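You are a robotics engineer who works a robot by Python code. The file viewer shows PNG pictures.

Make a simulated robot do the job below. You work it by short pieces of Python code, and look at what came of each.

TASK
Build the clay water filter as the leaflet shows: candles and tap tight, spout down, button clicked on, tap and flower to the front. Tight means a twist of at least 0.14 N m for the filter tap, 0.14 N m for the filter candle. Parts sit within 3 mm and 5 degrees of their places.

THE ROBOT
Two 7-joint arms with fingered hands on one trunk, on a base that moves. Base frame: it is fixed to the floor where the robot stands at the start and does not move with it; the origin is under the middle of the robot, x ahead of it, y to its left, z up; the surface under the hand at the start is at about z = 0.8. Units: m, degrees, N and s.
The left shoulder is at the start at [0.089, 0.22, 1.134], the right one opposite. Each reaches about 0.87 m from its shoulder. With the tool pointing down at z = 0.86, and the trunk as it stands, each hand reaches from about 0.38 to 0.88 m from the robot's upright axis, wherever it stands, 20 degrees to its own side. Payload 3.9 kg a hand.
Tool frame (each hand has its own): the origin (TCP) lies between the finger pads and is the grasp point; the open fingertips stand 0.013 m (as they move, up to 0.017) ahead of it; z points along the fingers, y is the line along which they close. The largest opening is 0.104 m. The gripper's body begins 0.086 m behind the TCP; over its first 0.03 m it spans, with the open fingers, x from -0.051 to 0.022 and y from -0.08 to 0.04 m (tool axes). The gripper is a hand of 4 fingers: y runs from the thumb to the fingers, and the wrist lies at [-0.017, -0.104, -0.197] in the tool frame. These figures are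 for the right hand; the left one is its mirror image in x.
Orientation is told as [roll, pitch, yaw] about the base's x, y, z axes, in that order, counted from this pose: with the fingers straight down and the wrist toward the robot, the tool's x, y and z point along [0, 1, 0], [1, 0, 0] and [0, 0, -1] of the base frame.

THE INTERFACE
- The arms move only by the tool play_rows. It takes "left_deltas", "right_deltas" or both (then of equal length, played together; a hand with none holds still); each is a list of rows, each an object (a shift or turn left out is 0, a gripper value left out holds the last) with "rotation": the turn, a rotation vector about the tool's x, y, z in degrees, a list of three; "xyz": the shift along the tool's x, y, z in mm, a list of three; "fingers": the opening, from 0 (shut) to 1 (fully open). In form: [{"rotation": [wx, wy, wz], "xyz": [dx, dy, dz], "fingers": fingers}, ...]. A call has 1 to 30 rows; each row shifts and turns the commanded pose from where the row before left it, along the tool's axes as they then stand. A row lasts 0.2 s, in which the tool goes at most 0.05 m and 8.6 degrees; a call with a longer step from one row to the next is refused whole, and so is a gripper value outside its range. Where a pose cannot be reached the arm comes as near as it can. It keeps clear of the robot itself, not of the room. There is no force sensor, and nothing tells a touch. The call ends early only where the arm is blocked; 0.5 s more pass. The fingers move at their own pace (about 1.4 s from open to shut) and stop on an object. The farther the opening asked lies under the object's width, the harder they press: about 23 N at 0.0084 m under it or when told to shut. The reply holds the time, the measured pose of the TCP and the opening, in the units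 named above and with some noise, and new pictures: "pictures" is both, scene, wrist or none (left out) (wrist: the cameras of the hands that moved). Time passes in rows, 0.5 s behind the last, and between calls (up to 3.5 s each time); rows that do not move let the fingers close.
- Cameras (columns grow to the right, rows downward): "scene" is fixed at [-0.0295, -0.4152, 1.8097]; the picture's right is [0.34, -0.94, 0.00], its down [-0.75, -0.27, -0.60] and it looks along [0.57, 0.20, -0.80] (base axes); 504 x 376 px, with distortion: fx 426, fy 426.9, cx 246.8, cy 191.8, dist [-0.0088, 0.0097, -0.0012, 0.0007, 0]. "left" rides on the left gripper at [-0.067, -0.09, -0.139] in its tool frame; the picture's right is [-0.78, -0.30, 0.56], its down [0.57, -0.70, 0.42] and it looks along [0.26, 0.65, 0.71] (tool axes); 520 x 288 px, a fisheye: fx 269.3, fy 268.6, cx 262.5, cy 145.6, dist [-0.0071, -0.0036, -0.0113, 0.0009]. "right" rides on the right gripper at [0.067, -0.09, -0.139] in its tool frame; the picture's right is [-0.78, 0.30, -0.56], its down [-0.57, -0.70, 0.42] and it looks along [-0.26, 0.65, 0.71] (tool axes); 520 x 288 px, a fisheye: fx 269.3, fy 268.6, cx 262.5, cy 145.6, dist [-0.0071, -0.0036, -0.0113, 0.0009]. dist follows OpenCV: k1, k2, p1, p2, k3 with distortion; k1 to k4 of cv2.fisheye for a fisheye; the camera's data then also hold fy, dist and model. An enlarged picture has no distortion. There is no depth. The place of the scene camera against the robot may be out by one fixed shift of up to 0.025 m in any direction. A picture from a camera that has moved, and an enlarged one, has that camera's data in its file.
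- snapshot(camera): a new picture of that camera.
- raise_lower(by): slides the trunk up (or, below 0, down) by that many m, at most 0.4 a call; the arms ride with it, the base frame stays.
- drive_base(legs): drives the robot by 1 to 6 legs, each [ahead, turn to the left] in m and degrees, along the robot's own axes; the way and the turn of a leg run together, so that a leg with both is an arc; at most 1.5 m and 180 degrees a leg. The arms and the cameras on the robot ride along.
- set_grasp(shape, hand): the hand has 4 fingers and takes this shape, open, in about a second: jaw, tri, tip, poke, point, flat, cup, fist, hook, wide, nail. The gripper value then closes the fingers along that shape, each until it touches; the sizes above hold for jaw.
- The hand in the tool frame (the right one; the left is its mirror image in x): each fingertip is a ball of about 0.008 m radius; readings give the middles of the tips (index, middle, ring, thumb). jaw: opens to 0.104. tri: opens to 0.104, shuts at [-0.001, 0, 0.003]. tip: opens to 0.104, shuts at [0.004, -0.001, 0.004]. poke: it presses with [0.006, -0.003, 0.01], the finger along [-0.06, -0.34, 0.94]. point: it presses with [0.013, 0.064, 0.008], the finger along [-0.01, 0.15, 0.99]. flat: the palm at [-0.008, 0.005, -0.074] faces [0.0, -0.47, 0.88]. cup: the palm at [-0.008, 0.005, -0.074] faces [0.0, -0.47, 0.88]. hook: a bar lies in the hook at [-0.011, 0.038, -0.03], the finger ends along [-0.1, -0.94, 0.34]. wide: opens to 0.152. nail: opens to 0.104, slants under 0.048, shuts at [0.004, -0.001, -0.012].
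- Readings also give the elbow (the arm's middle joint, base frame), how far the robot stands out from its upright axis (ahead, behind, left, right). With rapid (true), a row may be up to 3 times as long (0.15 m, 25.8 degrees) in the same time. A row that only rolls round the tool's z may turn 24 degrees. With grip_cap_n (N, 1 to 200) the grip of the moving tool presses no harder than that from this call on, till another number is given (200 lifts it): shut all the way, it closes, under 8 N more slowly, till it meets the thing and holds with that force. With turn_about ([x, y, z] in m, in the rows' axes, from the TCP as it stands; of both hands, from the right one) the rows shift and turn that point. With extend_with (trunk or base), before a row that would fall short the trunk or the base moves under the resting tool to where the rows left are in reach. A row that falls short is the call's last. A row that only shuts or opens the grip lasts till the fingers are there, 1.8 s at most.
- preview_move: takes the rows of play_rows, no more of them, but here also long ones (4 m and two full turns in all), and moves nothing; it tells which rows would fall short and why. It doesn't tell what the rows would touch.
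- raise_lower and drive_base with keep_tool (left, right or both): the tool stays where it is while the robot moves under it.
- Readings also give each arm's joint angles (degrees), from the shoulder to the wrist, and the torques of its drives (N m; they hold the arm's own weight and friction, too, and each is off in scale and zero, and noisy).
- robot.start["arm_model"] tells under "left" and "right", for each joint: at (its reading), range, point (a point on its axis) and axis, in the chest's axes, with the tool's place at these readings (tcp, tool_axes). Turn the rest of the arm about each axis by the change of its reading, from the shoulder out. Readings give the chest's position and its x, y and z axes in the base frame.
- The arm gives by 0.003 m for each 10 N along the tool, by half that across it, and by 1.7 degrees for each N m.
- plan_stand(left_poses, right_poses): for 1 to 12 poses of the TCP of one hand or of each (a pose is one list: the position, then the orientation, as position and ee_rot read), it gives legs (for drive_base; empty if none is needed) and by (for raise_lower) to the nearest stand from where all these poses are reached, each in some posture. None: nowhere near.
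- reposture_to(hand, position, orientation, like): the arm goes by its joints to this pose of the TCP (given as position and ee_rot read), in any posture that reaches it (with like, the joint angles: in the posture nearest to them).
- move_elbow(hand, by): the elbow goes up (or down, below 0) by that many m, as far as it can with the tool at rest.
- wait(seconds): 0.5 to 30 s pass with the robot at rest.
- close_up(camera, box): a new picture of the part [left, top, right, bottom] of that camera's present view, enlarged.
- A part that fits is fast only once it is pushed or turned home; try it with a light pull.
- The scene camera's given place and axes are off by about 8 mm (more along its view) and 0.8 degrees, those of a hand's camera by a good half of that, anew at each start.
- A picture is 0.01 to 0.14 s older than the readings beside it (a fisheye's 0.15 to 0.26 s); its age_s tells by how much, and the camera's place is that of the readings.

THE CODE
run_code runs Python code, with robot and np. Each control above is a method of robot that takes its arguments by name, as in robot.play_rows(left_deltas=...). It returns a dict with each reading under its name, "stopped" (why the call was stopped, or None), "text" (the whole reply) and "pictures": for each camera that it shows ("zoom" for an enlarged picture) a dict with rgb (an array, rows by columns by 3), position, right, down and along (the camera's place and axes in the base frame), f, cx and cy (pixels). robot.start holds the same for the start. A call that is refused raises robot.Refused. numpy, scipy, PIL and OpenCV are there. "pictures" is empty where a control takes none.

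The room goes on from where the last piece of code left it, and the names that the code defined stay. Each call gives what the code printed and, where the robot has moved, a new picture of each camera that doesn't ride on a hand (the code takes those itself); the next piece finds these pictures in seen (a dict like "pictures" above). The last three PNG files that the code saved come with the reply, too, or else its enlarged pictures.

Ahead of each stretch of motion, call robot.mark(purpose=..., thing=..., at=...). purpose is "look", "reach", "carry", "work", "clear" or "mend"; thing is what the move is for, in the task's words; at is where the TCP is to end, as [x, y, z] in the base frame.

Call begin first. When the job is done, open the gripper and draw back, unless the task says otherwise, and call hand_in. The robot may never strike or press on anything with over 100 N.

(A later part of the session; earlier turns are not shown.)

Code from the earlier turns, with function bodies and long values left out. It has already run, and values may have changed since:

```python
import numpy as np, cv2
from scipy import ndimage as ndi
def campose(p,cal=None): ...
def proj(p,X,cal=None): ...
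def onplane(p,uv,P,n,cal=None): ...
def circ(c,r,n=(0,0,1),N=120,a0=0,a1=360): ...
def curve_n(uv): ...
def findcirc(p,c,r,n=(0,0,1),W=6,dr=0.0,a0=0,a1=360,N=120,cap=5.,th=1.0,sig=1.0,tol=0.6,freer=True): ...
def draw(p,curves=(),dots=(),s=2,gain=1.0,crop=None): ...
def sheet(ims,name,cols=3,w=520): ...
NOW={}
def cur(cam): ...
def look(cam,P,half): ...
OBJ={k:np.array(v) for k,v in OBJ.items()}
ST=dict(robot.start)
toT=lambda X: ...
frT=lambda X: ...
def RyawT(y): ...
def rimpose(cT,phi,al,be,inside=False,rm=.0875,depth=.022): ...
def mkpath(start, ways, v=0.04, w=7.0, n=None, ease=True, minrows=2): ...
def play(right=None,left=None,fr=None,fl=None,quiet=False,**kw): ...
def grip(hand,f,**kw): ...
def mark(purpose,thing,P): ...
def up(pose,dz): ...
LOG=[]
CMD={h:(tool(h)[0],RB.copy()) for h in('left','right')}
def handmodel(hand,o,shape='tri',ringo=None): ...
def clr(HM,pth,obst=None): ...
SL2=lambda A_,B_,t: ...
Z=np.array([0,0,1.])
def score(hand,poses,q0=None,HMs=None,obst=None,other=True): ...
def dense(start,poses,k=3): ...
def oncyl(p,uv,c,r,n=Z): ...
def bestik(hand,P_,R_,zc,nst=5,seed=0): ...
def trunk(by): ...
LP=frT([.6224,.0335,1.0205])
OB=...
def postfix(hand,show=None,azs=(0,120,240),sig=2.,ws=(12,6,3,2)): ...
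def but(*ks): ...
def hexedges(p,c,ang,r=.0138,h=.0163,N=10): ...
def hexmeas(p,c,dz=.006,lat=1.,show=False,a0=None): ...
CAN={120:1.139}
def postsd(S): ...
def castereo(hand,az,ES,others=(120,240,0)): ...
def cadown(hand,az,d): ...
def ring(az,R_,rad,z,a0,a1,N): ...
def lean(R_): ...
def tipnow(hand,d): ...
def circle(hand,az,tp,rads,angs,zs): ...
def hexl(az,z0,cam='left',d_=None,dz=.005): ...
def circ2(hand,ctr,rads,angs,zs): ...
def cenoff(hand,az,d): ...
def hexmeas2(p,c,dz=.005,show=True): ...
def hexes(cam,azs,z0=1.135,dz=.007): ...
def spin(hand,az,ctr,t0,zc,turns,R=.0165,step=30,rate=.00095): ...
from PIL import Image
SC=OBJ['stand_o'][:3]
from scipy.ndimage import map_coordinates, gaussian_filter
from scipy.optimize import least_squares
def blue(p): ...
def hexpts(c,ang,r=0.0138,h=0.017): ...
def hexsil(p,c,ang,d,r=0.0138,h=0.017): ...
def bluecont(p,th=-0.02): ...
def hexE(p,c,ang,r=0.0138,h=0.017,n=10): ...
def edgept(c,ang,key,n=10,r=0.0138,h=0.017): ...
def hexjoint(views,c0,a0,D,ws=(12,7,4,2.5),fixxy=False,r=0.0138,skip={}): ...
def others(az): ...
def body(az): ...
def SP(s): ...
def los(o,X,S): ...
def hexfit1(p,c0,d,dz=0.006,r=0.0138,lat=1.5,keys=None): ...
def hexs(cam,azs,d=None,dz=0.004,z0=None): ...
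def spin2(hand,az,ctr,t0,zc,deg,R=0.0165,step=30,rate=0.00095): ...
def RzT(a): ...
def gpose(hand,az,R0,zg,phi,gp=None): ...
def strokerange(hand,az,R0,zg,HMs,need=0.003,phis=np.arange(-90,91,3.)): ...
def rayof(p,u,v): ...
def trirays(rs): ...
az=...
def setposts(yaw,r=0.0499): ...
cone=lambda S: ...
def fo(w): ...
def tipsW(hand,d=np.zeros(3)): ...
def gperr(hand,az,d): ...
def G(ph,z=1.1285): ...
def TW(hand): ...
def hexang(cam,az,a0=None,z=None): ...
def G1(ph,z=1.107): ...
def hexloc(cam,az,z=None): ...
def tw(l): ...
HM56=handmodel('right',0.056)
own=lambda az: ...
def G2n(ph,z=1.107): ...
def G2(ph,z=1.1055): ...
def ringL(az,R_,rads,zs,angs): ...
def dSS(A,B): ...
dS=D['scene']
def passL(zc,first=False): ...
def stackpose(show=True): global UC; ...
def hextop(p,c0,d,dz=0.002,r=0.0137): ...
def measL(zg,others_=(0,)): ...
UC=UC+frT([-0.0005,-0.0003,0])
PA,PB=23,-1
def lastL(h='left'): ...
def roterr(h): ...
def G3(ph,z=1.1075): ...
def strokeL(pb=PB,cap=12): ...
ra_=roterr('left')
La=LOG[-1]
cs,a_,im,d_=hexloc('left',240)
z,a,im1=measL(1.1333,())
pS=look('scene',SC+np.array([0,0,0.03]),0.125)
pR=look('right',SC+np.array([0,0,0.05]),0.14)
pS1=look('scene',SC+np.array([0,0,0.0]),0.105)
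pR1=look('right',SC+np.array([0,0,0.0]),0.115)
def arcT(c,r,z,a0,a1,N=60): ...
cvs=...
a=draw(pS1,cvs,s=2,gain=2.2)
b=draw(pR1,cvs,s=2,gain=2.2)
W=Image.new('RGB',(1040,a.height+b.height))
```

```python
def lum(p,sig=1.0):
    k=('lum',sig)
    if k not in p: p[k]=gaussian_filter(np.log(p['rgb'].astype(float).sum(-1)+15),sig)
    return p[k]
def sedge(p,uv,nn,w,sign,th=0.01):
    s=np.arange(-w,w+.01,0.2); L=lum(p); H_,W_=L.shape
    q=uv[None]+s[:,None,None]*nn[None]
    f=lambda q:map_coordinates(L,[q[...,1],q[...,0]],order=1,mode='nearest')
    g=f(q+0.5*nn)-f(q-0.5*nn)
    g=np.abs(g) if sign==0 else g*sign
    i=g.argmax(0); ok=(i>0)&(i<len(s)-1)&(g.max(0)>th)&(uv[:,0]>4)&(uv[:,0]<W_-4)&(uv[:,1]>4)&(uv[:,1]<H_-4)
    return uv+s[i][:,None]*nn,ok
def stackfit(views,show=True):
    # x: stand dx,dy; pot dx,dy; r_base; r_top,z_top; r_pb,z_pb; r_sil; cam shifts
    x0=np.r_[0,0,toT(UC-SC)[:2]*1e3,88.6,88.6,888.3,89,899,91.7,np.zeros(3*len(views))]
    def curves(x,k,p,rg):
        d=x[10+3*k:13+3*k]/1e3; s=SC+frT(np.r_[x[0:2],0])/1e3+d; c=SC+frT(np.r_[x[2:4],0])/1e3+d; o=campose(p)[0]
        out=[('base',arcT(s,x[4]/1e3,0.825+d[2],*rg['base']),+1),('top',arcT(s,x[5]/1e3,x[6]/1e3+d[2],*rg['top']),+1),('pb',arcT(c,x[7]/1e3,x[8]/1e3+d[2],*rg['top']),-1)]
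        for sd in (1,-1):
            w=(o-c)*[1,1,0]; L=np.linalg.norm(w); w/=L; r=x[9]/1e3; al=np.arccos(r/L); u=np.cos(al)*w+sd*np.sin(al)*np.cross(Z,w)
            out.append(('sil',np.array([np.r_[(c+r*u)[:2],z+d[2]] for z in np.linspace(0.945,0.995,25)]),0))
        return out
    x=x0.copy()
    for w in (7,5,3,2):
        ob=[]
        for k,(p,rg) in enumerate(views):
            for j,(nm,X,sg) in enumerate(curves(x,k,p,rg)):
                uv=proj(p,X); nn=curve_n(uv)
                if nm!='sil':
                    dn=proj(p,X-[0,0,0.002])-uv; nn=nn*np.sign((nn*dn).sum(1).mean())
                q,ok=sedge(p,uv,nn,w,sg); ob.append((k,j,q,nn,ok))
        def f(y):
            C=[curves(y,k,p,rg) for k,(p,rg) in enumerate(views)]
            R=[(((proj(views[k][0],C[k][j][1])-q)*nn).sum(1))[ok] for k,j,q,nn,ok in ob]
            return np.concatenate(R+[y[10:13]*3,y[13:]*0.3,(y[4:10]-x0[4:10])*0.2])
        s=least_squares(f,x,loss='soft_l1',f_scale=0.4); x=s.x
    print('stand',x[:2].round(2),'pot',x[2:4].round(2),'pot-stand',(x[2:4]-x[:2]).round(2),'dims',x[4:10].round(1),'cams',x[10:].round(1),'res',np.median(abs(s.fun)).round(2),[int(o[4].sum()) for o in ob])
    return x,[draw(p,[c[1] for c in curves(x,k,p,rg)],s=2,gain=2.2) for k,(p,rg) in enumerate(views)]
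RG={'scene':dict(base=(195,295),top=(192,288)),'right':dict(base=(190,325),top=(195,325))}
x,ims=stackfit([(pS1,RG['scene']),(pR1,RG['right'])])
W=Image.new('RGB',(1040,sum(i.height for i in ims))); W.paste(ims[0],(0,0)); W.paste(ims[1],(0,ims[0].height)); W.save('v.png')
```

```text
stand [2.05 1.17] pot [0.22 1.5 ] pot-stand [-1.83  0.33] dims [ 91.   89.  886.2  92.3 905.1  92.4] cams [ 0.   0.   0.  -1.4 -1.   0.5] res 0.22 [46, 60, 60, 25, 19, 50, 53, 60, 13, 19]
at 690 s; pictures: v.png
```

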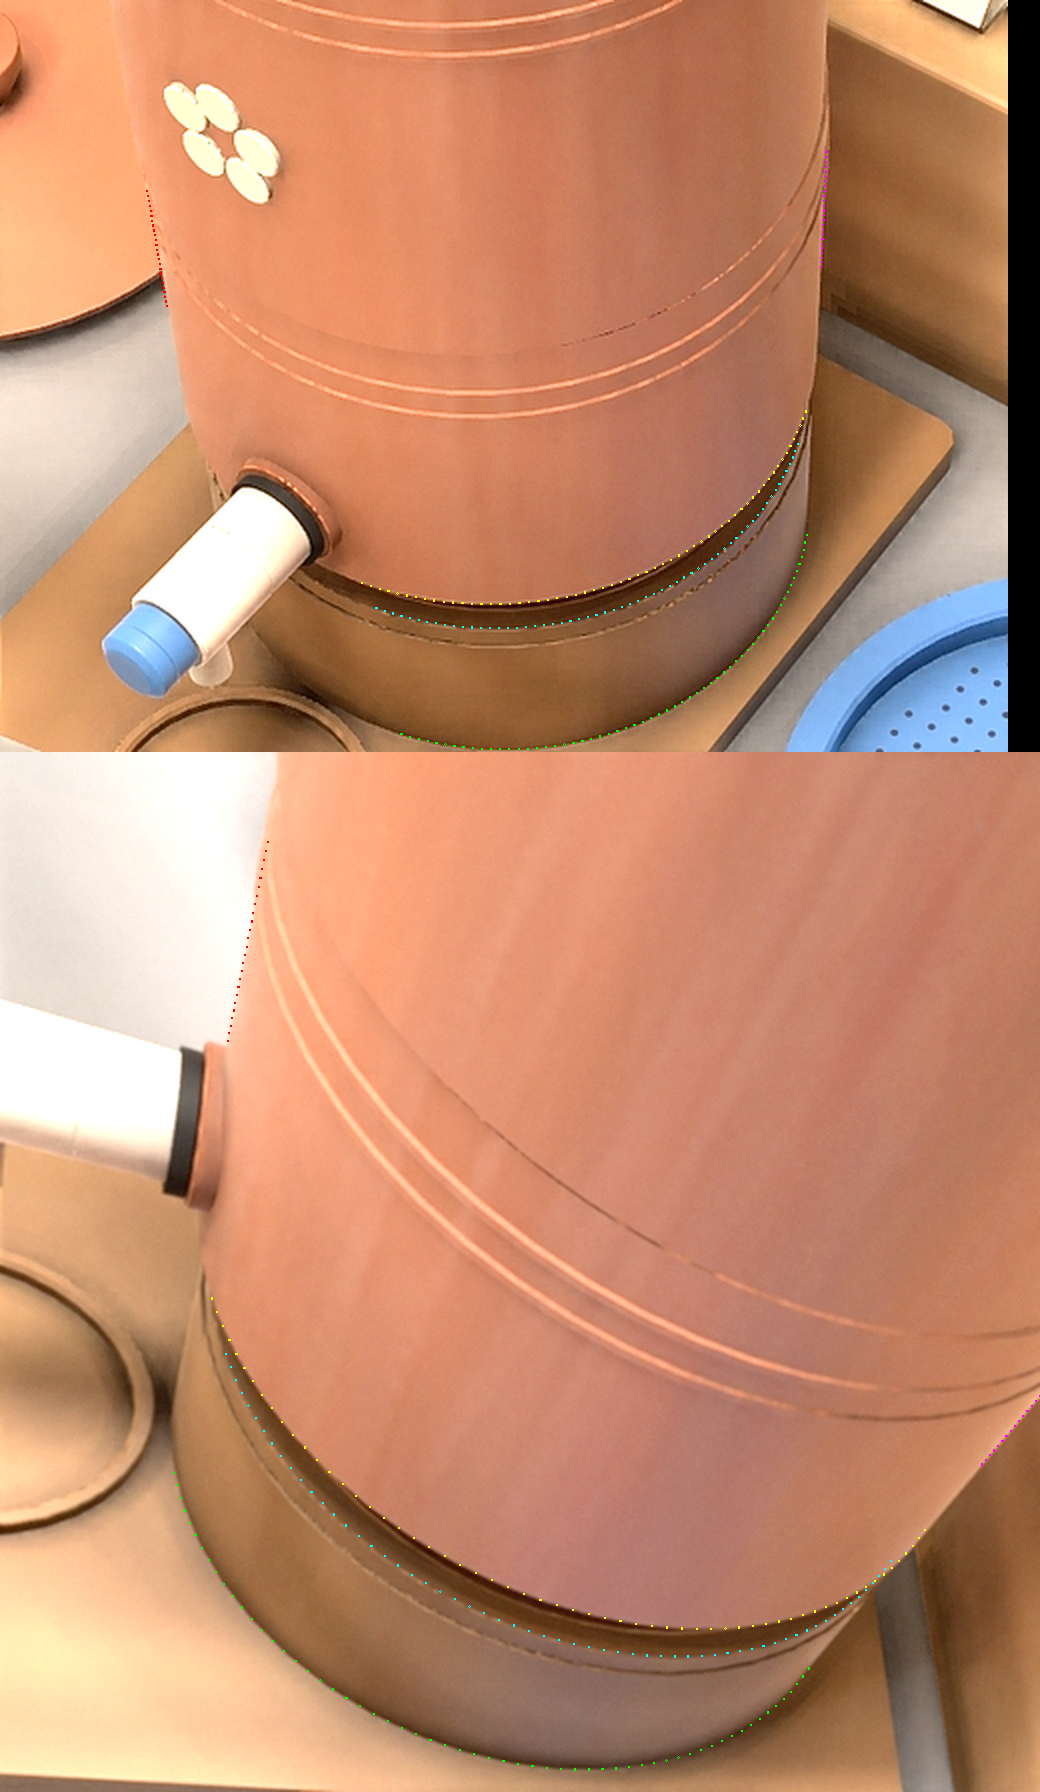

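```python
SCn=SC+frT([0.00205,0.00117,0]); LPn=SC+frT([0.00022,0.0015,0]); DD={'scene':np.zeros(3),'right':np.array([-1.4,-1.0,0.5])/1e3}
def tapcurves(p,c,yaw,z,d,r=0.013,s0=0.106,s1=0.140):
    n=frT([-np.cos(np.radians(yaw)),-np.sin(np.radians(yaw)),0]); c0=np.r_[c[:2],z]+d
    o=campose(p)[0]; w=(o-c0)-n*((o-c0)@n); L=np.linalg.norm(w); w/=L; al=np.arccos(r/L); out=[]
    for sd in (1,-1):
        u=np.cos(al)*w+sd*np.sin(al)*np.cross(n,w); out.append(np.array([c0+n*s+r*u for s in np.linspace(s0,s1,20)]))
    return out
def tapfit(views,c,DD,y0=-2):
    x=np.array([y0,929.6,13.])
    for w in (12,7,4,2):
        ob=[]
        for cam,p in views:
            for j,X in enumerate(tapcurves(p,c,x[0],x[1]/1e3,DD[cam],x[2]/1e3)):
                uv=proj(p,X); nn=curve_n(uv); ax=proj(p,X.mean(0)[None]*0+np.mean(tapcurves(p,c,x[0],x[1]/1e3,DD[cam]),axis=(0,1)))[0]
                nn=nn*np.sign(((ax-uv)*nn).sum(1).mean()); q,ok=sedge(p,uv,nn,w,+1); ob.append((cam,p,j,q,nn,ok))
        f=lambda y:np.concatenate([(((proj(p,tapcurves(p,c,y[0],y[1]/1e3,DD[cam],y[2]/1e3)[j])-q)*nn).sum(1))[ok] for cam,p,j,q,nn,ok in ob]+[[(y[1]-929.6)*1.0,(y[2]-13)*2]])
        x=least_squares(f,x,loss='soft_l1',f_scale=0.5).x
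    print('tap yaw %.2f z %.1f r %.1f'%tuple(x))
    return x,[draw(p,tapcurves(p,c,x[0],x[1]/1e3,DD[cam],x[2]/1e3),s=2,gain=2) for cam,p in views]
Xt=np.r_[LPn[:2],0.93]+frT([-0.125,0,0])
xt,ims=tapfit([(c_,look(c_,Xt,0.055)) for c_ in ('scene','right')],LPn,DD)
# flower
Xf=np.r_[UC[:2],1.09]+frT([-0.092,0,0]); pF=look('scene',Xf,0.035)
a=pF['rgb'].astype(float); m=(a[...,1]/(a[...,0]+1)>0.75)&(a.sum(-1)>np.percentile(a.sum(-1),70))
lab,n=ndi.label(ndi.binary_opening(m,iterations=2)); pts=[]
yy,xx=np.nonzero(lab>0); uv=np.c_[xx,yy].astype(float); uv=uv[np.linalg.norm(uv-proj(pF,Xf[None])[0],axis=1)<170]
Xs=oncyl(pF,uv[::15],UC+dS*0,0.0935); Xs=np.array([x for x in Xs if np.all(np.isfinite(x))]); E=np.array([toT(x-UC) for x in Xs])
az=np.degrees(np.arctan2(-E[:,1],-E[:,0])); print('flower yaw',az.mean().round(2),(az.max()+az.min())/2,'z',Xs[:,2].mean())
sheet(ims+[Image.fromarray((m*255).astype(np.uint8)).convert('RGB')],'v.png',cols=3,w=460)
```

```text
tap yaw -1.26 z 927.9 r 13.2
Traceback (most recent call last):
  File "code363", line 27, in <module>
    Xs=oncyl(pF,uv[::15],UC+dS*0,0.0935); Xs=np.array([x for x in Xs if np.all(np.isfinite(x))]); E=np.array([toT(x-UC) for x in Xs])
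  File "code182", line 2, in oncyl
    o,d=rays(p,uv); w=o-c; w=w-n*(w@n); dd=d-n*(d@n); A_=dd@dd;B_=2*w@dd;C_=w@w-r*r; t=(-B_-np.sqrt(B_*B_-4*A_*C_))/(2*A_); X=o+d*t; x=toT(X-c)
                                             ~^^~~~~
ValueError: operands could not be broadcast together with shapes (3,) (233,)
at 690 s; pictures: 1895_zoom.png, 1896_zoom.png, 1897_zoom.png
```

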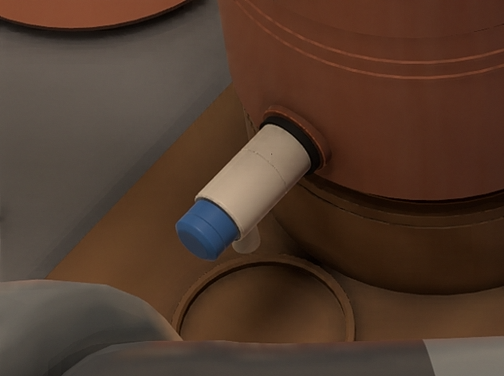

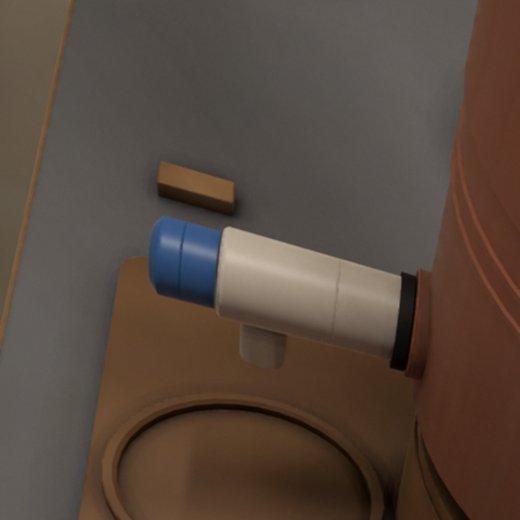

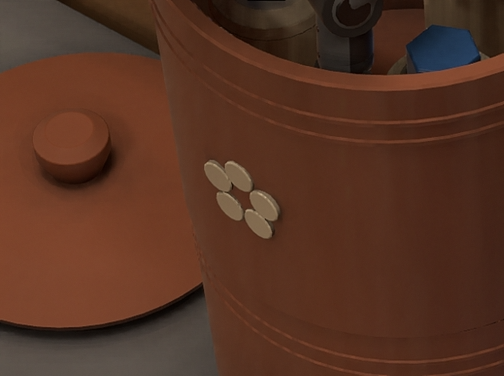

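```python
dS=postfix('scene',azs=())
E=[]
for q in uv[::12]:
    r_=oncyl(pF,q,UC+dS,0.0935); X=r_[0] if isinstance(r_,tuple) else r_
    if np.all(np.isfinite(X)): E.append(toT(np.array(X)-UC-dS))
E=np.array(E); az=np.degrees(np.arctan2(-E[:,1],-E[:,0])); print('flower yaw',az.mean().round(2),((az.max()+az.min())/2).round(2),'z',E[:,2].mean()+1.1606,len(E))
# plate edge (right side, top edge) in scene and right cameras
def linefit(p,A,B,z,sign,w=5,N=60):
    X=np.array([frT([*(A+(B-A)*t),z]) for t in np.linspace(0,1,N)]); uv=proj(p,X); nn=curve_n(uv)
    dn=proj(p,X-[0,0,0.002])-uv; nn=nn*np.sign((nn*dn).sum(1).mean())
    q,ok=sedge(p,uv,nn,w,sign); Y=np.array([toT(x) for x in onplane(p,q[ok],np.array([0,0,z]),Z)])
    d=(B-A)/np.linalg.norm(B-A); s=(Y[:,:2]-A)@d; t=(Y[:,:2]-A)@np.array([-d[1],d[0]])
    k=least_squares(lambda k:(k[0]*s+k[1]-t)*1e3,[0,0],loss='soft_l1',f_scale=0.2).x
    return np.degrees(np.arctan(k[0])).round(2),(k[1]*1e3).round(1),int(ok.sum())
Xp=frT([0.58,-0.064,0.825])
print('plate edge scene',linefit(look('scene',Xp,0.13),np.array([0.53,-0.064]),np.array([0.705,-0.064]),0.825,-1))
print('plate edge right',linefit(look('right',Xp,0.15),np.array([0.455,-0.064]),np.array([0.705,-0.064]),0.825,-1,w=7))
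for c_ in ('scene','right'):
    p=look(c_,OBJ['ring'][:3],0.06); r_=findcirc(p,OBJ['ring'][:3]+DD[c_],0.0411,W=8); print(c_,{k:(toT(v).round(4) if k=='c' else v) for k,v in r_.items() if k in('c','r','n','rms')})
o,ims=hexs('scene',(0,120),dS,dz=0.002)
```

```text
pot seen shifted by (T mm) [-0.1 -0.2 -0.7] [(169, 0.08)]
Traceback (most recent call last):
  File "code364", line 5, in <module>
    if np.all(np.isfinite(X)): E.append(toT(np.array(X)-UC-dS))
                                            ~~~~~~~~~~~^~~
ValueError: operands could not be broadcast together with shapes (2,) (3,)
at 690 s; pictures: 1898_zoom.png
```

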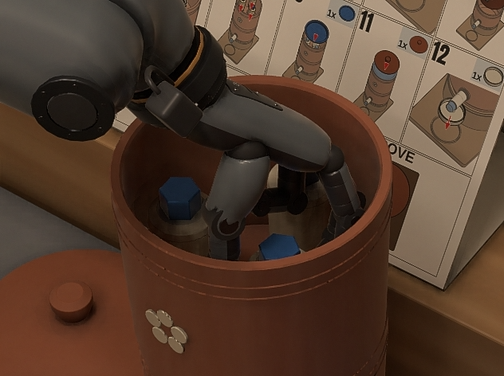

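```python
E=np.array([oncyl(pF,q,UC+dS,0.0935) for q in uv[::12]],dtype=float); E=E[np.isfinite(E).all(1)]; print(E.mean(0),E.min(0),E.max(0),len(E))
def linefit(p,A,B,z,sign,w=5,N=60):
    X=np.array([frT([*(A+(B-A)*t),z]) for t in np.linspace(0,1,N)]); uv=proj(p,X); nn=curve_n(uv)
    dn=proj(p,X-[0,0,0.002])-uv; nn=nn*np.sign((nn*dn).sum(1).mean())
    q,ok=sedge(p,uv,nn,w,sign); Y=np.array([toT(x) for x in onplane(p,q[ok],np.array([0,0,z]),Z)])
    d=(B-A)/np.linalg.norm(B-A); s=(Y[:,:2]-A)@d; t=(Y[:,:2]-A)@np.array([-d[1],d[0]])
    k=least_squares(lambda k:(k[0]*s+k[1]-t)*1e3,[0,0],loss='soft_l1',f_scale=0.2).x
    return np.degrees(np.arctan(k[0])).round(2),(k[1]*1e3).round(1),int(ok.sum())
Xp=frT([0.58,-0.064,0.825])
print('plate edge scene',linefit(look('scene',Xp,0.13),np.array([0.53,-0.064]),np.array([0.705,-0.064]),0.825,-1))
print('plate edge right',linefit(look('right',Xp,0.15),np.array([0.455,-0.064]),np.array([0.705,-0.064]),0.825,-1,w=7))
for c_ in ('scene','right'):
    p=look(c_,OBJ['ring'][:3],0.06); r_=findcirc(p,OBJ['ring'][:3]+DD[c_],0.0411,W=8); print(c_,{k:(toT(v).round(4) if k=='c' else v) for k,v in r_.items() if np.size(v)<4})
o,ims=hexs('scene',(120,),dS,dz=0.002)
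```

```text
138]],

       [[ 90,  79,  71],
        [ 90,  80,  72],
        [ 90,  80,  72],
        ...,
        [161, 150, 137],
        [161, 150, 137],
        [161, 150, 137]]], shape=(376, 504, 3), dtype=uint8), 'cam': 'scene', 'R0': array([[ 0.3379, -0.7515,  0.5666],
       [-0.9412, -0.2698,  0.2034],
       [ 0.    , -0.602 , -0.7985]]), 'p0': array([-0.0295, -0.4152,  1.8097]), 'pose': 257, 'G1.0': (array([[[ 0.0043,  0.0501,  0.0251],
        [ 0.106 ,  0.1535,  0.086 ],
        [ 0.2276,  0.1282,  0.076 ],
        ...,
        [-0.2385, -0.0846,  0.2903],
        [-0.4465, -0.287 ,  0.065 ],
        [-0.2185, -0.1041, -0.0093]],

       [[ 0.0306,  0.0637, -0.0007],
        [ 0.0511,  0.1621,  0.0244],
        [ 0.0994,  0.1038,  0.0138],
        ...,
        [-0.2243, -0.075 ,  0.2102],
        [-0.3198, -0.1443, -0.0009],
        [-0.1402, -0.032 , -0.0227]],

       [[ 0.0294,  0.0723, -0.0309],
        [ 0.0325,  0.2023,  0.0317],
        [ 0.0245,  0.1171,  0.0521],
        ...,
        [-0.1541, -0.1026,  0.1859],
        [-0.1525, -0.0369,  0.0213],
        [-0.0386,  0.0315, -0.0033]],

       ...,

       [[-0.0113,  0.051 , -0.0361],
        [ 0.0039,  0.0204, -0.0732],
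        [ 0.0303, -0.0957, -0.0511],
        ...,
        [-0.0393,  0.0098, -0.0688],
        [-0.0395, -0.0013, -0.0602],
        [-0.0051,  0.0038, -0.0001]],

       [[-0.028 ,  0.073 ,  0.0399],
        [-0.0045,  0.0781,  0.0581],
        [ 0.0456, -0.0545, -0.0039],
        ...,
        [ 0.0009, -0.0111, -0.088 ],
        [-0.0183, -0.0136, -0.0525],
        [ 0.0032, -0.0015,  0.0101]],

       [[-0.0202,  0.0974,  0.0987],
        [ 0.0034,  0.1195,  0.158 ],
        [ 0.0646, -0.0368,  0.071 ],
        ...,
        [ 0.0826,  0.0005, -0.038 ],
        [ 0.0239, -0.009 , -0.0198],
        [ 0.0135, -0.0013,  0.0124]]], shape=(376, 504, 3), dtype=float32), array([[[ 0.1996,  0.0946,  0.2142],
        [ 0.1933,  0.0935,  0.1725],
        [ 0.1068,  0.0728,  0.1045],
        ...,
        [-0.1707, -0.0236,  0.0068],
        [-0.1361,  0.0325, -0.0697],
        [-0.0737,  0.104 , -0.1072]],

       [[ 0.3199,  0.0887,  0.2185],
        [ 0.3282,  0.1239,  0.1866],
        [ 0.2428,  0.1449,  0.1663],
        ...,
        [-0.2618,  0.039 ,  0.0857],
        [-0.1463,  0.1385,  0.032 ],
        [ 0.0152,  0.2833,  0.0195]],

       [[ 0.174 ,  0.0061, -0.0304],
        [ 0.1336, -0.0051, -0.0578],
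        [ 0.1098,  0.018 , -0.0008],
        ...,
        [-0.1323,  0.0407,  0.1641],
        [-0.0215,  0.0221,  0.1901],
        [ 0.1012,  0.0526,  0.2489]],

       ...,

       [[ 0.0625, -0.1292, -0.057 ],
        [ 0.0264, -0.0991,  0.0394],
        [ 0.0082, -0.0673,  0.0967],
        ...,
        [ 0.0031, -0.1306, -0.2001],
        [-0.0065, -0.1538, -0.2485],
        [-0.0259, -0.1715, -0.2583]],

       [[ 0.0098, -0.0315,  0.0404],
        [ 0.0107,  0.0157,  0.1609],
        [ 0.029 ,  0.0712,  0.2739],
        ...,
        [-0.0288, -0.1432, -0.2641],
        [ 0.0336, -0.1458, -0.2289],
        [ 0.0667, -0.1476, -0.2068]],

       [[ 0.0207,  0.02  ,  0.0431],
        [ 0.0305,  0.0417,  0.0915],
        [ 0.033 ,  0.0505,  0.1397],
        ...,
        [-0.0165, -0.0579, -0.1352],
        [ 0.0277, -0.046 , -0.0984],
        [ 0.0395, -0.0433, -0.0922]]], shape=(376, 504, 3), dtype=float32))}, 'c': array([0.4845, 0.0322, 0.8265]), 'r': np.float64(0.04054181038050121), 'n': array([0., 0., 1.]), 'k': 30, 'rms': 0.29083187919144604}
right {'p': {'position': array([ 0.4116, -0.3708,  1.2422]), 'right': array([ 0.7272, -0.393 ,  0.5628]), 'down': array([-0.158 , -0.8938, -0.4197]), 'along': array([ 0.6679,  0.2163, -0.712 ]), 'f': 1242.3, 'cx': 1223.7, 'cy': 573.9, 'age_s': 0.229, 'rgb': array([[[90, 79, 63],
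        [89, 79, 63],
        [89, 79, 63],
        ...,
        [94, 65, 49],
        [93, 63, 47],
        [94, 62, 49]],

       [[91, 80, 64],
        [89, 78, 62],
        [89, 78, 62],
        ...,
        [94, 64, 49],
        [93, 62, 48],
        [94, 62, 49]],

       [[90, 78, 63],
        [91, 79, 63],
        [90, 79, 63],
        ...,
        [93, 63, 48],
        [94, 63, 49],
        [93, 62, 49]],

       ...,

       [[96, 90, 86],
        [95, 89, 85],
        [96, 90, 86],
        ...,
        [87, 64, 45],
        [89, 66, 47],
        [88, 65, 45]],

       [[95, 89, 87],
        [96, 90, 87],
        [95, 90, 86],
        ...,
        [87, 64, 46],
        [87, 64, 45],
        [87, 64, 44]],

       [[95, 90, 87],
        [95, 90, 86],
        [95, 90, 85],
        ...,
        [87, 64, 46],
        [85, 63, 44],
        [84, 62, 43]]], shape=(520, 520, 3), dtype=uint8), 'cam': 'right', 'R0': array([[ 0.7272, -0.158 ,  0.668 ],
       [-0.3929, -0.8938,  0.2163],
       [ 0.5628, -0.4198, -0.7121]]), 'p0': array([ 0.4116, -0.3708,  1.2422]), 'pose': 257, 'G1.0': (array([[[-0.1468, -0.0695, -0.085 ],
        [-0.2103, -0.1018, -0.1164],
        [-0.0185, -0.0429,  0.0191],
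        ...,
        [ 0.2375, -0.0511, -0.1626],
        [ 0.1111, -0.4094,  0.0594],
        [ 0.0712, -0.2054,  0.1523]],

       [[-0.1228, -0.0767, -0.1196],
        [-0.1964, -0.1207, -0.175 ],
        [-0.0331, -0.0758, -0.0195],
        ...,
        [ 0.2346,  0.0013, -0.0583],
        [ 0.0996, -0.2938,  0.0848],
        [ 0.0426, -0.157 ,  0.1045]],

       [[-0.0679, -0.0297, -0.0929],
        [-0.1674, -0.0822, -0.1728],
        [-0.0654, -0.1059, -0.0713],
        ...,
        [ 0.2292,  0.0894,  0.038 ],
        [ 0.0946, -0.1259,  0.0817],
        [ 0.015 , -0.0989,  0.0347]],

       ...,

       [[ 0.0051,  0.0561, -0.0266],
        [-0.0059,  0.1004, -0.0484],
        [ 0.0086,  0.0709, -0.0262],
        ...,
        [ 0.0699,  0.1487, -0.0818],
        [ 0.0475,  0.0727, -0.1663],
        [-0.0038, -0.0051, -0.1364]],

       [[ 0.0154,  0.0458, -0.0854],
        [ 0.013 ,  0.1   , -0.165 ],
        [ 0.0457,  0.091 , -0.0616],
        ...,
        [-0.0451,  0.1194, -0.2791],
        [-0.111 , -0.0372, -0.4283],
        [-0.069 , -0.0579, -0.2324]],

       [[ 0.0178,  0.0374, -0.1313],
        [ 0.0202,  0.0911, -0.2478],
        [ 0.0805,  0.1223, -0.0524],
        ...,
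        [-0.1643,  0.1118, -0.4242],
        [-0.3091, -0.1672, -0.6192],
        [-0.1484, -0.124 , -0.2849]]], shape=(520, 520, 3), dtype=float32), array([[[ 0.0831, -0.0131,  0.0298],
        [ 0.0831, -0.0472, -0.0272],
        [ 0.0749, -0.0771, -0.0707],
        ...,
        [-0.0036, -0.1378,  0.0252],
        [-0.0031, -0.0845,  0.076 ],
        [-0.0169, -0.0289,  0.0601]],

       [[ 0.1518, -0.0896,  0.0727],
        [ 0.2098, -0.0568,  0.0584],
        [ 0.2155, -0.0606,  0.0231],
        ...,
        [ 0.0088, -0.1912,  0.0358],
        [ 0.0103, -0.0617,  0.1264],
        [-0.0278,  0.0455,  0.0829]],

       [[ 0.1398, -0.0541,  0.2235],
        [ 0.1659, -0.0159,  0.2532],
        [ 0.1233, -0.0354,  0.208 ],
        ...,
        [ 0.0627, -0.0556,  0.0179],
        [ 0.0733,  0.105 ,  0.0454],
        [ 0.0817,  0.2456, -0.0223]],

       ...,

       [[ 0.1242,  0.1264,  0.3696],
        [ 0.1305,  0.0969,  0.2796],
        [ 0.1609,  0.1141,  0.2096],
        ...,
        [-0.3401, -0.1444,  0.0318],
        [-0.4361, -0.1973, -0.1976],
        [-0.5118, -0.2503, -0.3826]],

       [[-0.0433,  0.1109,  0.2413],
        [-0.0283,  0.1082,  0.1468],
        [-0.0052,  0.1192,  0.0709],
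        ...,
        [-0.3662, -0.3371, -0.1026],
        [-0.5598, -0.4329, -0.3585],
        [-0.7179, -0.5531, -0.5274]],

       [[-0.0479,  0.0671,  0.0335],
        [-0.0508,  0.0525, -0.0102],
        [-0.0402,  0.0585, -0.0276],
        ...,
        [-0.1694, -0.1792, -0.0703],
        [-0.2858, -0.2275, -0.1788],
        [-0.3866, -0.3018, -0.2453]]], shape=(520, 520, 3), dtype=float32))}, 'c': array([0.4855, 0.0319, 0.827 ]), 'r': np.float64(0.041173232004996424), 'n': array([0., 0., 1.]), 'k': 71, 'rms': 0.28426017839955114}
scene hex 120 z 1.1339 ang 3.7 side 0.2
at 690 s; pictures: 1901_zoom.png, 1902_zoom.png, 1904_zoom.png
```

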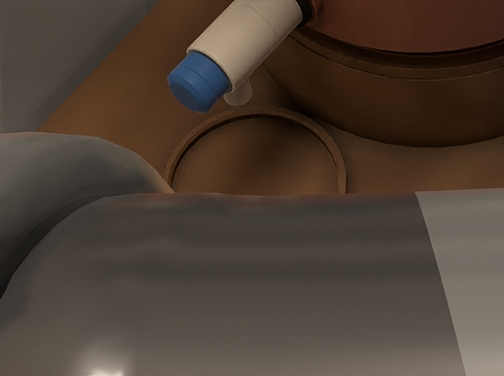

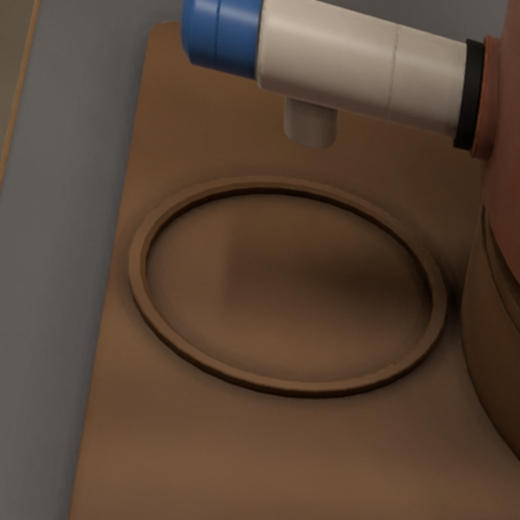

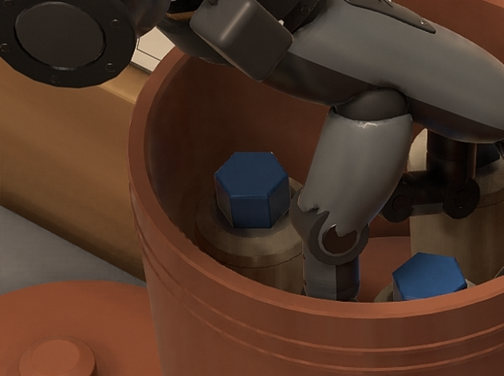

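```python
print(E.mean(0).round(3),E.min(0).round(3),E.max(0).round(3),len(E))
print('plate edge scene',linefit(look('scene',Xp,0.13),np.array([0.53,-0.064]),np.array([0.705,-0.064]),0.825,-1))
print('plate edge right',linefit(look('right',Xp,0.15),np.array([0.455,-0.064]),np.array([0.705,-0.064]),0.825,-1,w=7))
pk=look('right',frT([0.6164,-0.1735,0.825]),0.11); draw(pk,[circ(OBJ['strainer'][:3],0.091)],s=2,gain=1.8).save('v.png')
```

```text
[174.399  -0.087] [138.088  -0.237] [187.25   -0.058] 234
plate edge scene (np.float64(-0.09), np.float64(-2.0), 50)
plate edge right (np.float64(-0.09), np.float64(-3.8), 60)
at 690 s; pictures: v.png
```

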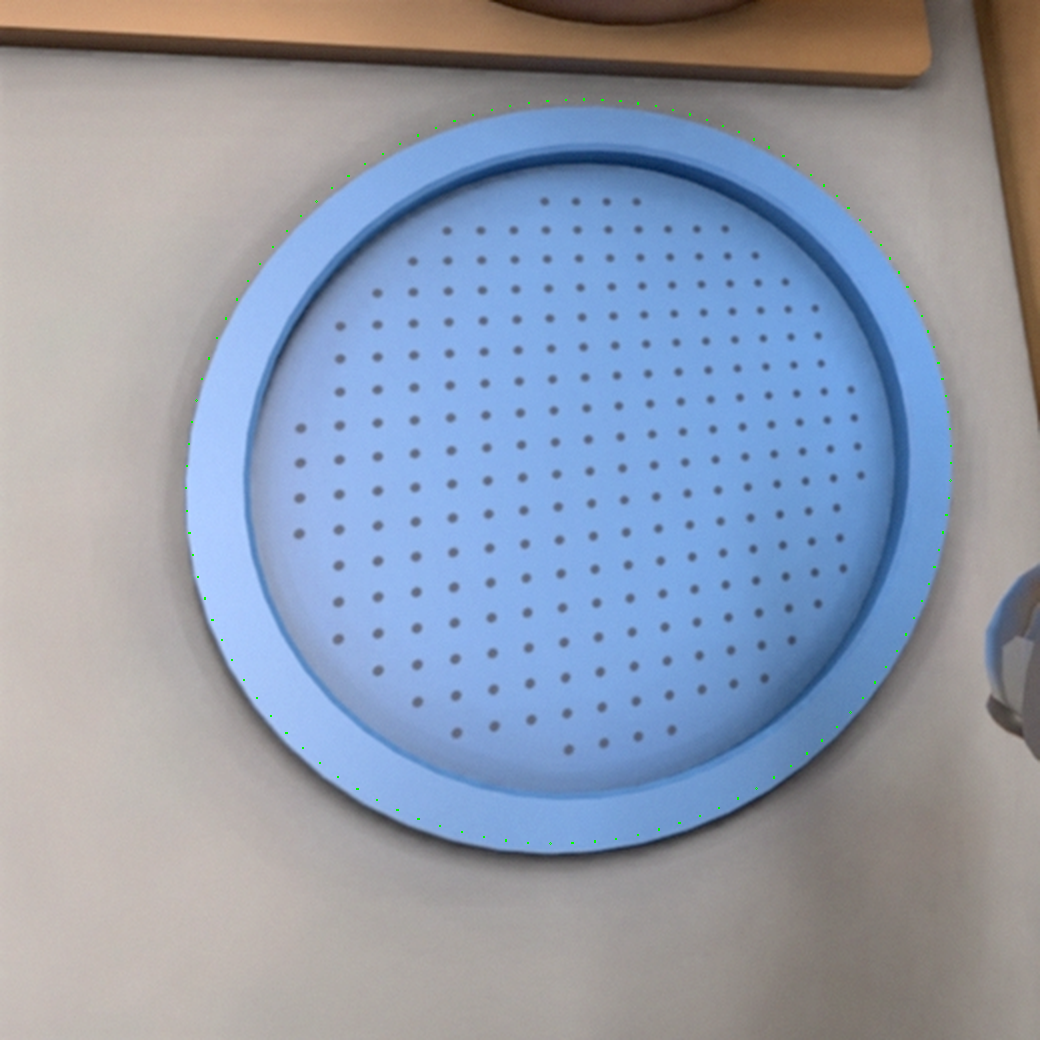

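```python
k=(E[:,0]>160)&(E[:,1]>-0.105); print('flower',E[k].mean(0).round(3),E[k].min(0).round(3),E[k].max(0).round(3))
f=bestik; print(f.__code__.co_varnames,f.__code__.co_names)
r_=bestik('right',frT([0.66,-0.11,0.832]),RyawT(50),1.30); print(r_)
f=rimpose; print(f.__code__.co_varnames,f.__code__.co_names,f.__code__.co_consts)
print(ST['trunk travel left (down, up)'],ST['chest position'])
```

```text
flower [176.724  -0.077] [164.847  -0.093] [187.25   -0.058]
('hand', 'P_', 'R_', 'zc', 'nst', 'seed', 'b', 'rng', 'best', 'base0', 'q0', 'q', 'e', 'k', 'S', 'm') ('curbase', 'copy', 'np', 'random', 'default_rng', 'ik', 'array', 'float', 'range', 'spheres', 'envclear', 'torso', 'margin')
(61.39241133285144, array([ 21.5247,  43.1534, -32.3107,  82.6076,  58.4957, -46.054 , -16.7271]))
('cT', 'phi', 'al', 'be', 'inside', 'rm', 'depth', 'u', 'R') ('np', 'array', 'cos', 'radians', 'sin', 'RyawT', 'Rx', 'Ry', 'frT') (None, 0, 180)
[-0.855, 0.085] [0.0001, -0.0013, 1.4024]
at 690 s; pictures: none, as the robot has not moved
```

```python
def bm(h,P,R,zc):
    r_=bestik(h,frT(P),R,zc,nst=3)
    return None if r_ is None else (round(r_[0]),round(r_[1][3]),round(r_[1][5]))
for zc in (1.40,1.34,1.28,1.22):
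    print('chest',zc)
    for ph in (20,45,70):
        u=0.0835*np.array([np.cos(np.radians(ph)),np.sin(np.radians(ph)),0])
        print('  strainer',ph,bm('right',np.array([0.6164,-0.1735,0.832])+u,RyawT(ph),zc),bm('right',np.array([0.618,0.035,1.165])+u,RyawT(ph),zc),bm('right',np.array([0.618,-0.12,1.21])+u,RyawT(ph),zc))
    for ps in (-20,-50,-80):
        print('  lid',ps,bm('left',[0.644,0.269,0.852],RyawT(ps),zc),bm('left',[0.618,0.035,1.20],RyawT(ps),zc),bm('left',[0.63,0.2,1.25],RyawT(ps),zc))
```

```text
chest 1.4
  strainer 20 (-1, 56, -32) (50, 94, -61) (39, 105, -70)
  strainer 45 (57, 59, -19) (52, 92, -62) (40, 104, -66)
  strainer 70 (52, 54, -41) (53, 91, -54) (42, 102, -70)
  lid -20 (30, 32, -25) (50, 93, -65) (47, 97, -65)
Traceback (most recent call last):
  File "code368", line 10, in <module>
    print('  lid',ps,bm('left',[0.644,0.269,0.852],RyawT(ps),zc),bm('left',[0.618,0.035,1.20],RyawT(ps),zc),bm('left',[0.63,0.2,1.25],RyawT(ps),zc))
                     ~~^^^^^^^^^^^^^^^^^^^^^^^^^^^^^^^^^^^^^^^^^
  File "code368", line 3, in bm
    return None if r_ is None else (round(r_[0]),round(r_[1][3]),round(r_[1][5]))
                                                       ~~~~~^^^
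TypeError: 'NoneType' object is not subscriptable
at 690 s; pictures: none, as the robot has not moved
```

```python
def bm(h,P,R,zc):
    r_=bestik(h,frT(P),R,zc,nst=3)
    return None if (r_ is None or r_[1] is None) else (round(r_[0]),round(r_[1][3]),round(r_[1][5]))
for zc in (1.34,1.28,1.22):
    print('chest',zc)
    for ph in (45,70):
        u=0.0835*np.array([np.cos(np.radians(ph)),np.sin(np.radians(ph)),0])
        print('  strainer',ph,bm('right',np.array([0.6164,-0.1735,0.832])+u,RyawT(ph),zc),bm('right',np.array([0.618,0.035,1.165])+u,RyawT(ph),zc),bm('right',np.array([0.618,-0.12,1.21])+u,RyawT(ph),zc))
    for ps in (-35,-60):
        print('  lid',ps,bm('left',[0.644,0.269,0.852],RyawT(ps),zc),bm('left',[0.618,0.035,1.20],RyawT(ps),zc),bm('left',[0.63,0.2,1.25],RyawT(ps),zc))
```

```text
chest 1.34
  strainer 45 (70, 74, -22) (50, 94, -58) (40, 104, -69)
  strainer 70 (69, 71, -40) (52, 92, -59) (43, 101, -72)
  lid -35 (45, 47, -39) (50, 91, -65) (45, 90, -70)
  lid -60 None (47, 81, -68) (38, 76, -77)
chest 1.28
  strainer 45 (61, 83, -47) (50, 94, -63) (42, 102, -72)
  strainer 70 (62, 82, -50) (50, 91, -65) (44, 99, -71)
  lid -35 (54, 63, -44) (46, 89, -69) (41, 86, -74)
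  lid -60 (34, 36, -61) (43, 79, -72) (33, 72, -82)
chest 1.22
  strainer 45 (52, 92, -52) (47, 91, -68) (44, 98, -71)
  strainer 70 (54, 90, -59) (45, 87, -70) (38, 94, -77)
  lid -35 (60, 73, -49) (43, 85, -72) (37, 80, -78)
  lid -60 (51, 53, -64) (39, 74, -76) (29, 64, -86)
at 690 s; pictures: none, as the robot has not moved
```

```python
c0_=CMD['left']; hovL=(frT([0.635,0.28,1.09]),RyawT(-35))
ex1=(c0_[0]+np.array([0,0,0.04])+frT([0.001,0.002,0]),c0_[1]); ex2=(c0_[0]+frT([0.005,0.012,0.085]),SL2(c0_[1],hovL[1],0.15))
m1=(frT([0.605,0.11,1.215]),SL2(c0_[1],hovL[1],0.5)); m2=(frT([0.622,0.235,1.18]),SL2(c0_[1],hovL[1],0.85))
pth=mkpath(c0_,[ex1,ex2,m1,m2,hovL],v=0.035,w=7)
HL=handmodel('left',0.055)
print(len(pth),SP(score('left',pth)),clr(HL,dense(c0_,pth),{'pots':OB['pots'],'p120':own(120),'p240':own(240),'p0':own(0),'riser':OB['riser']}))
print(clr(HL,[up(hovL,-0.12)]),clr(HM56,[up(CMD['right'],-0.12)]))
mark('clear','filter candle (right front); on to the lid',hovL[0])
play(left=pth,settle=0)
mark('reach','blue strainer',CMD['right'][0]-np.array([0,0,0.12]))
trunk(-0.12)
NOW.clear()
sheet([draw(cur(c_),s=2,gain=1.6) for c_ in ('left','right')],'v.png',cols=1,w=1000)
```

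```text
15 {'e': 0.0, 'm': 42.365, 'q6': 30.723, 'dq': 5.536, 'tot': 173.643, 'env': 0.167, 'torso': 0.134, 'oth': 0.166, 'd': 1, 'q': [80.867, 51.459, -93.859, 81.734, 101.33, -30.723, -8.157], 'n': 15} {'pots': (7.5, 0), 'p240': (0.1, 0), 'p0': (7.7, 0)}
{} {}
left t 693.5 T [0.633  0.28   1.0894] err(mm,T) [-2.  -0.  -0.6] rot(T) [-0.1   0.17 -0.15] open 0.0554 
   q [87.0, 50.9, -102.1, 82.2, 109.2, -26.8, -10.5] tau [21.36, 6.69, 8.06, -1.7, -0.61, 0.75, 0.06] elbow [0.25 0.43 1.44] chest 1.3999
dz -0.11999999999999988
left t 695.5 T [0.6331 0.2797 0.9703] err(mm,T) [-1.9 -0.3  0.3] rot(T) [-0.13  0.11 -0.24] open 0.0554 
   q [87.2, 50.9, -102.5, 82.2, 109.5, -26.6, -10.5] tau [20.92, 6.09, 8.86, -2.3, -0.53, 0.84, 0.06] elbow [0.25 0.42 1.32] chest 1.2799
right t 695.5 T [ 0.5979 -0.2223  0.9829] err(mm,T) [-2.1 -2.3  2.9] rot(T) [-0.23 -0.25  0.05] open 0.0565 
   q [90.7, 97.9, -115.0, 112.5, 118.0, -24.2, -31.4] tau [9.82, 2.78, 7.67, -2.68, -0.34, 0.62, 0.0] elbow [ 0.28 -0.43  1.37] chest 1.2799
at 696 s; pictures: scene, v.png
```

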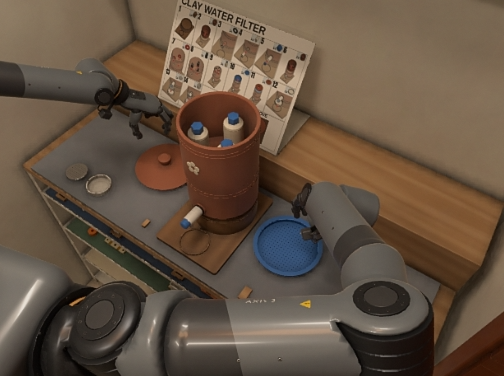

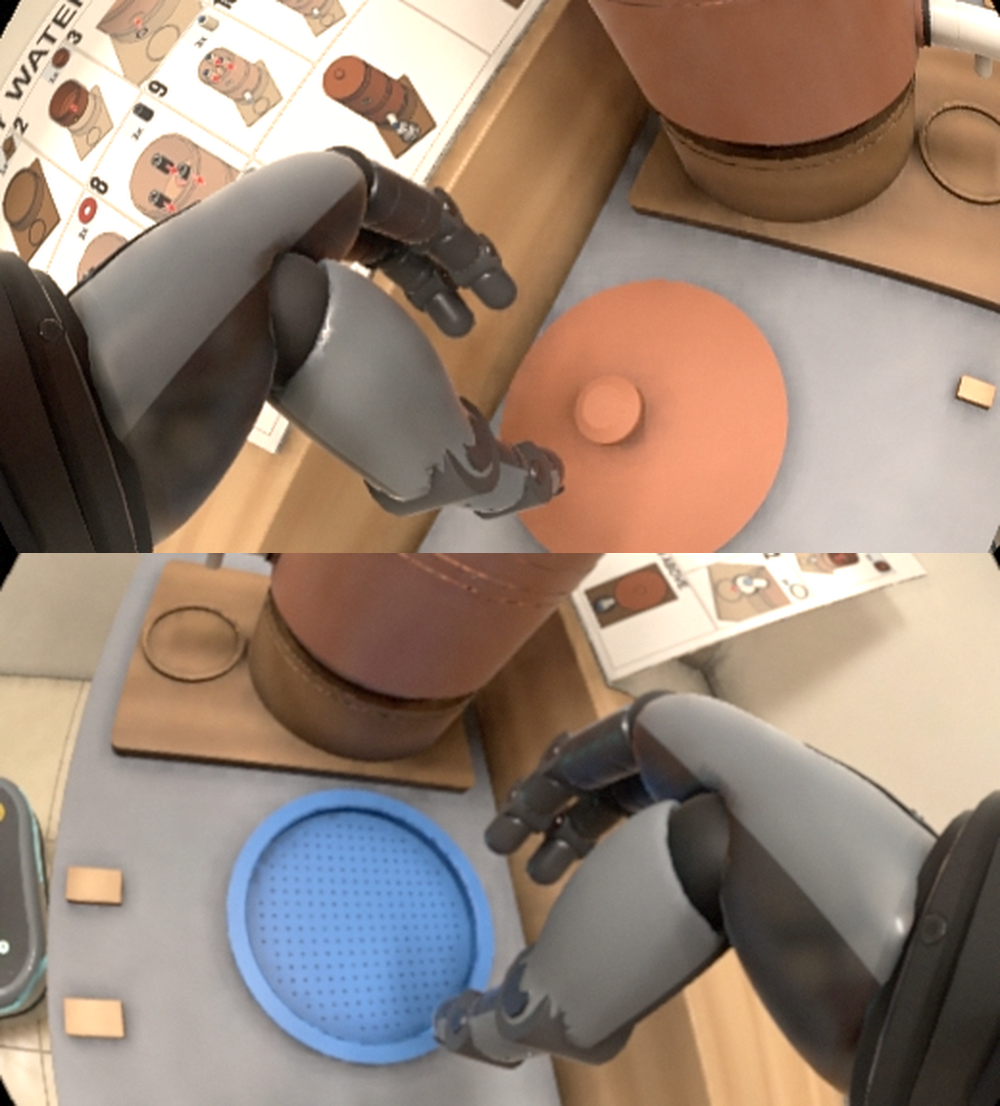

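```python
for c_ in ('left','right'): print(c_,toT(campose(cur(c_))[0]).round(3))
pS1=look('scene',SC,0.105); pR1=look('right',SC,0.125); pL1=look('left',SC,0.125)
RG['left']=dict(base=(50,178),top=(50,170)); RG['right']=dict(base=(190,320),top=(195,320))
x,ims=stackfit([(pS1,RG['scene']),(pR1,RG['right']),(pL1,RG['left'])])
DD={'scene':x[10:13]/1e3,'right':x[13:16]/1e3,'left':x[16:19]/1e3}; SCn=SC+frT(np.r_[x[:2],0])/1e3; LPn=SC+frT(np.r_[x[2:4],0])/1e3
xt,im2=tapfit([(c_,look(c_,Xt,0.055)) for c_ in ('scene','left')],LPn,DD)
sheet(ims+im2,'v.png',cols=3,w=480)
```

```text
left [0.522 0.277 1.109]
right [ 0.494 -0.26   1.122]
stand [1.86 1.08] pot [0.54 1.7 ] pot-stand [-1.33  0.63] dims [ 90.9  89.2 886.9  91.9 904.   92.4] cams [ 0.   0.   0.  -1.6  0.3  0.7 -0.8 -2.2  1.1] res 0.25 [43, 60, 59, 25, 23, 54, 60, 37, 11, 10, 46, 60, 58, 22, 10]
tap yaw -1.35 z 927.0 r 13.2
at 696 s; pictures: v.png
```

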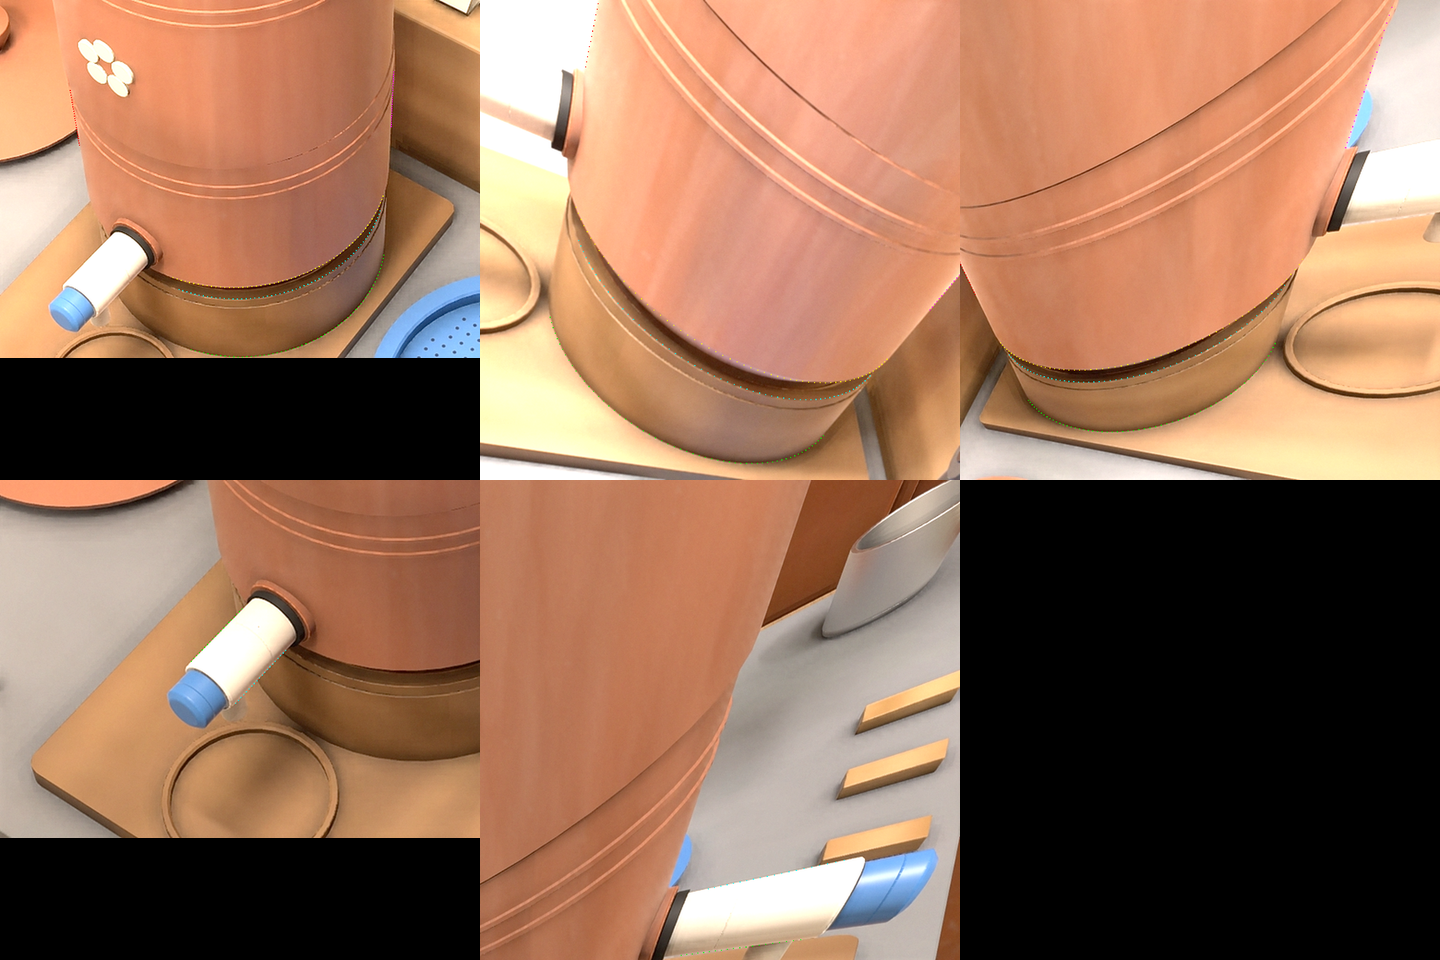

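```python
r1=robot.close_up(camera='scene',box=[225,40,320,111])['pictures']['zoom']['rgb']
r2=robot.close_up(camera='right',box=[295,0,420,70])['pictures']['zoom']['rgb']
r3=robot.close_up(camera='left',box=[150,0,260,100])['pictures']['zoom']['rgb']
g=lambda a,k:Image.fromarray(np.clip(a*k,0,255).astype(np.uint8))
sheet([g(r1,1.6),g(r2,1.2),g(r3,1.1)],'w.png',cols=2,w=700)
```

```text
at 696 s; pictures: w.png
```

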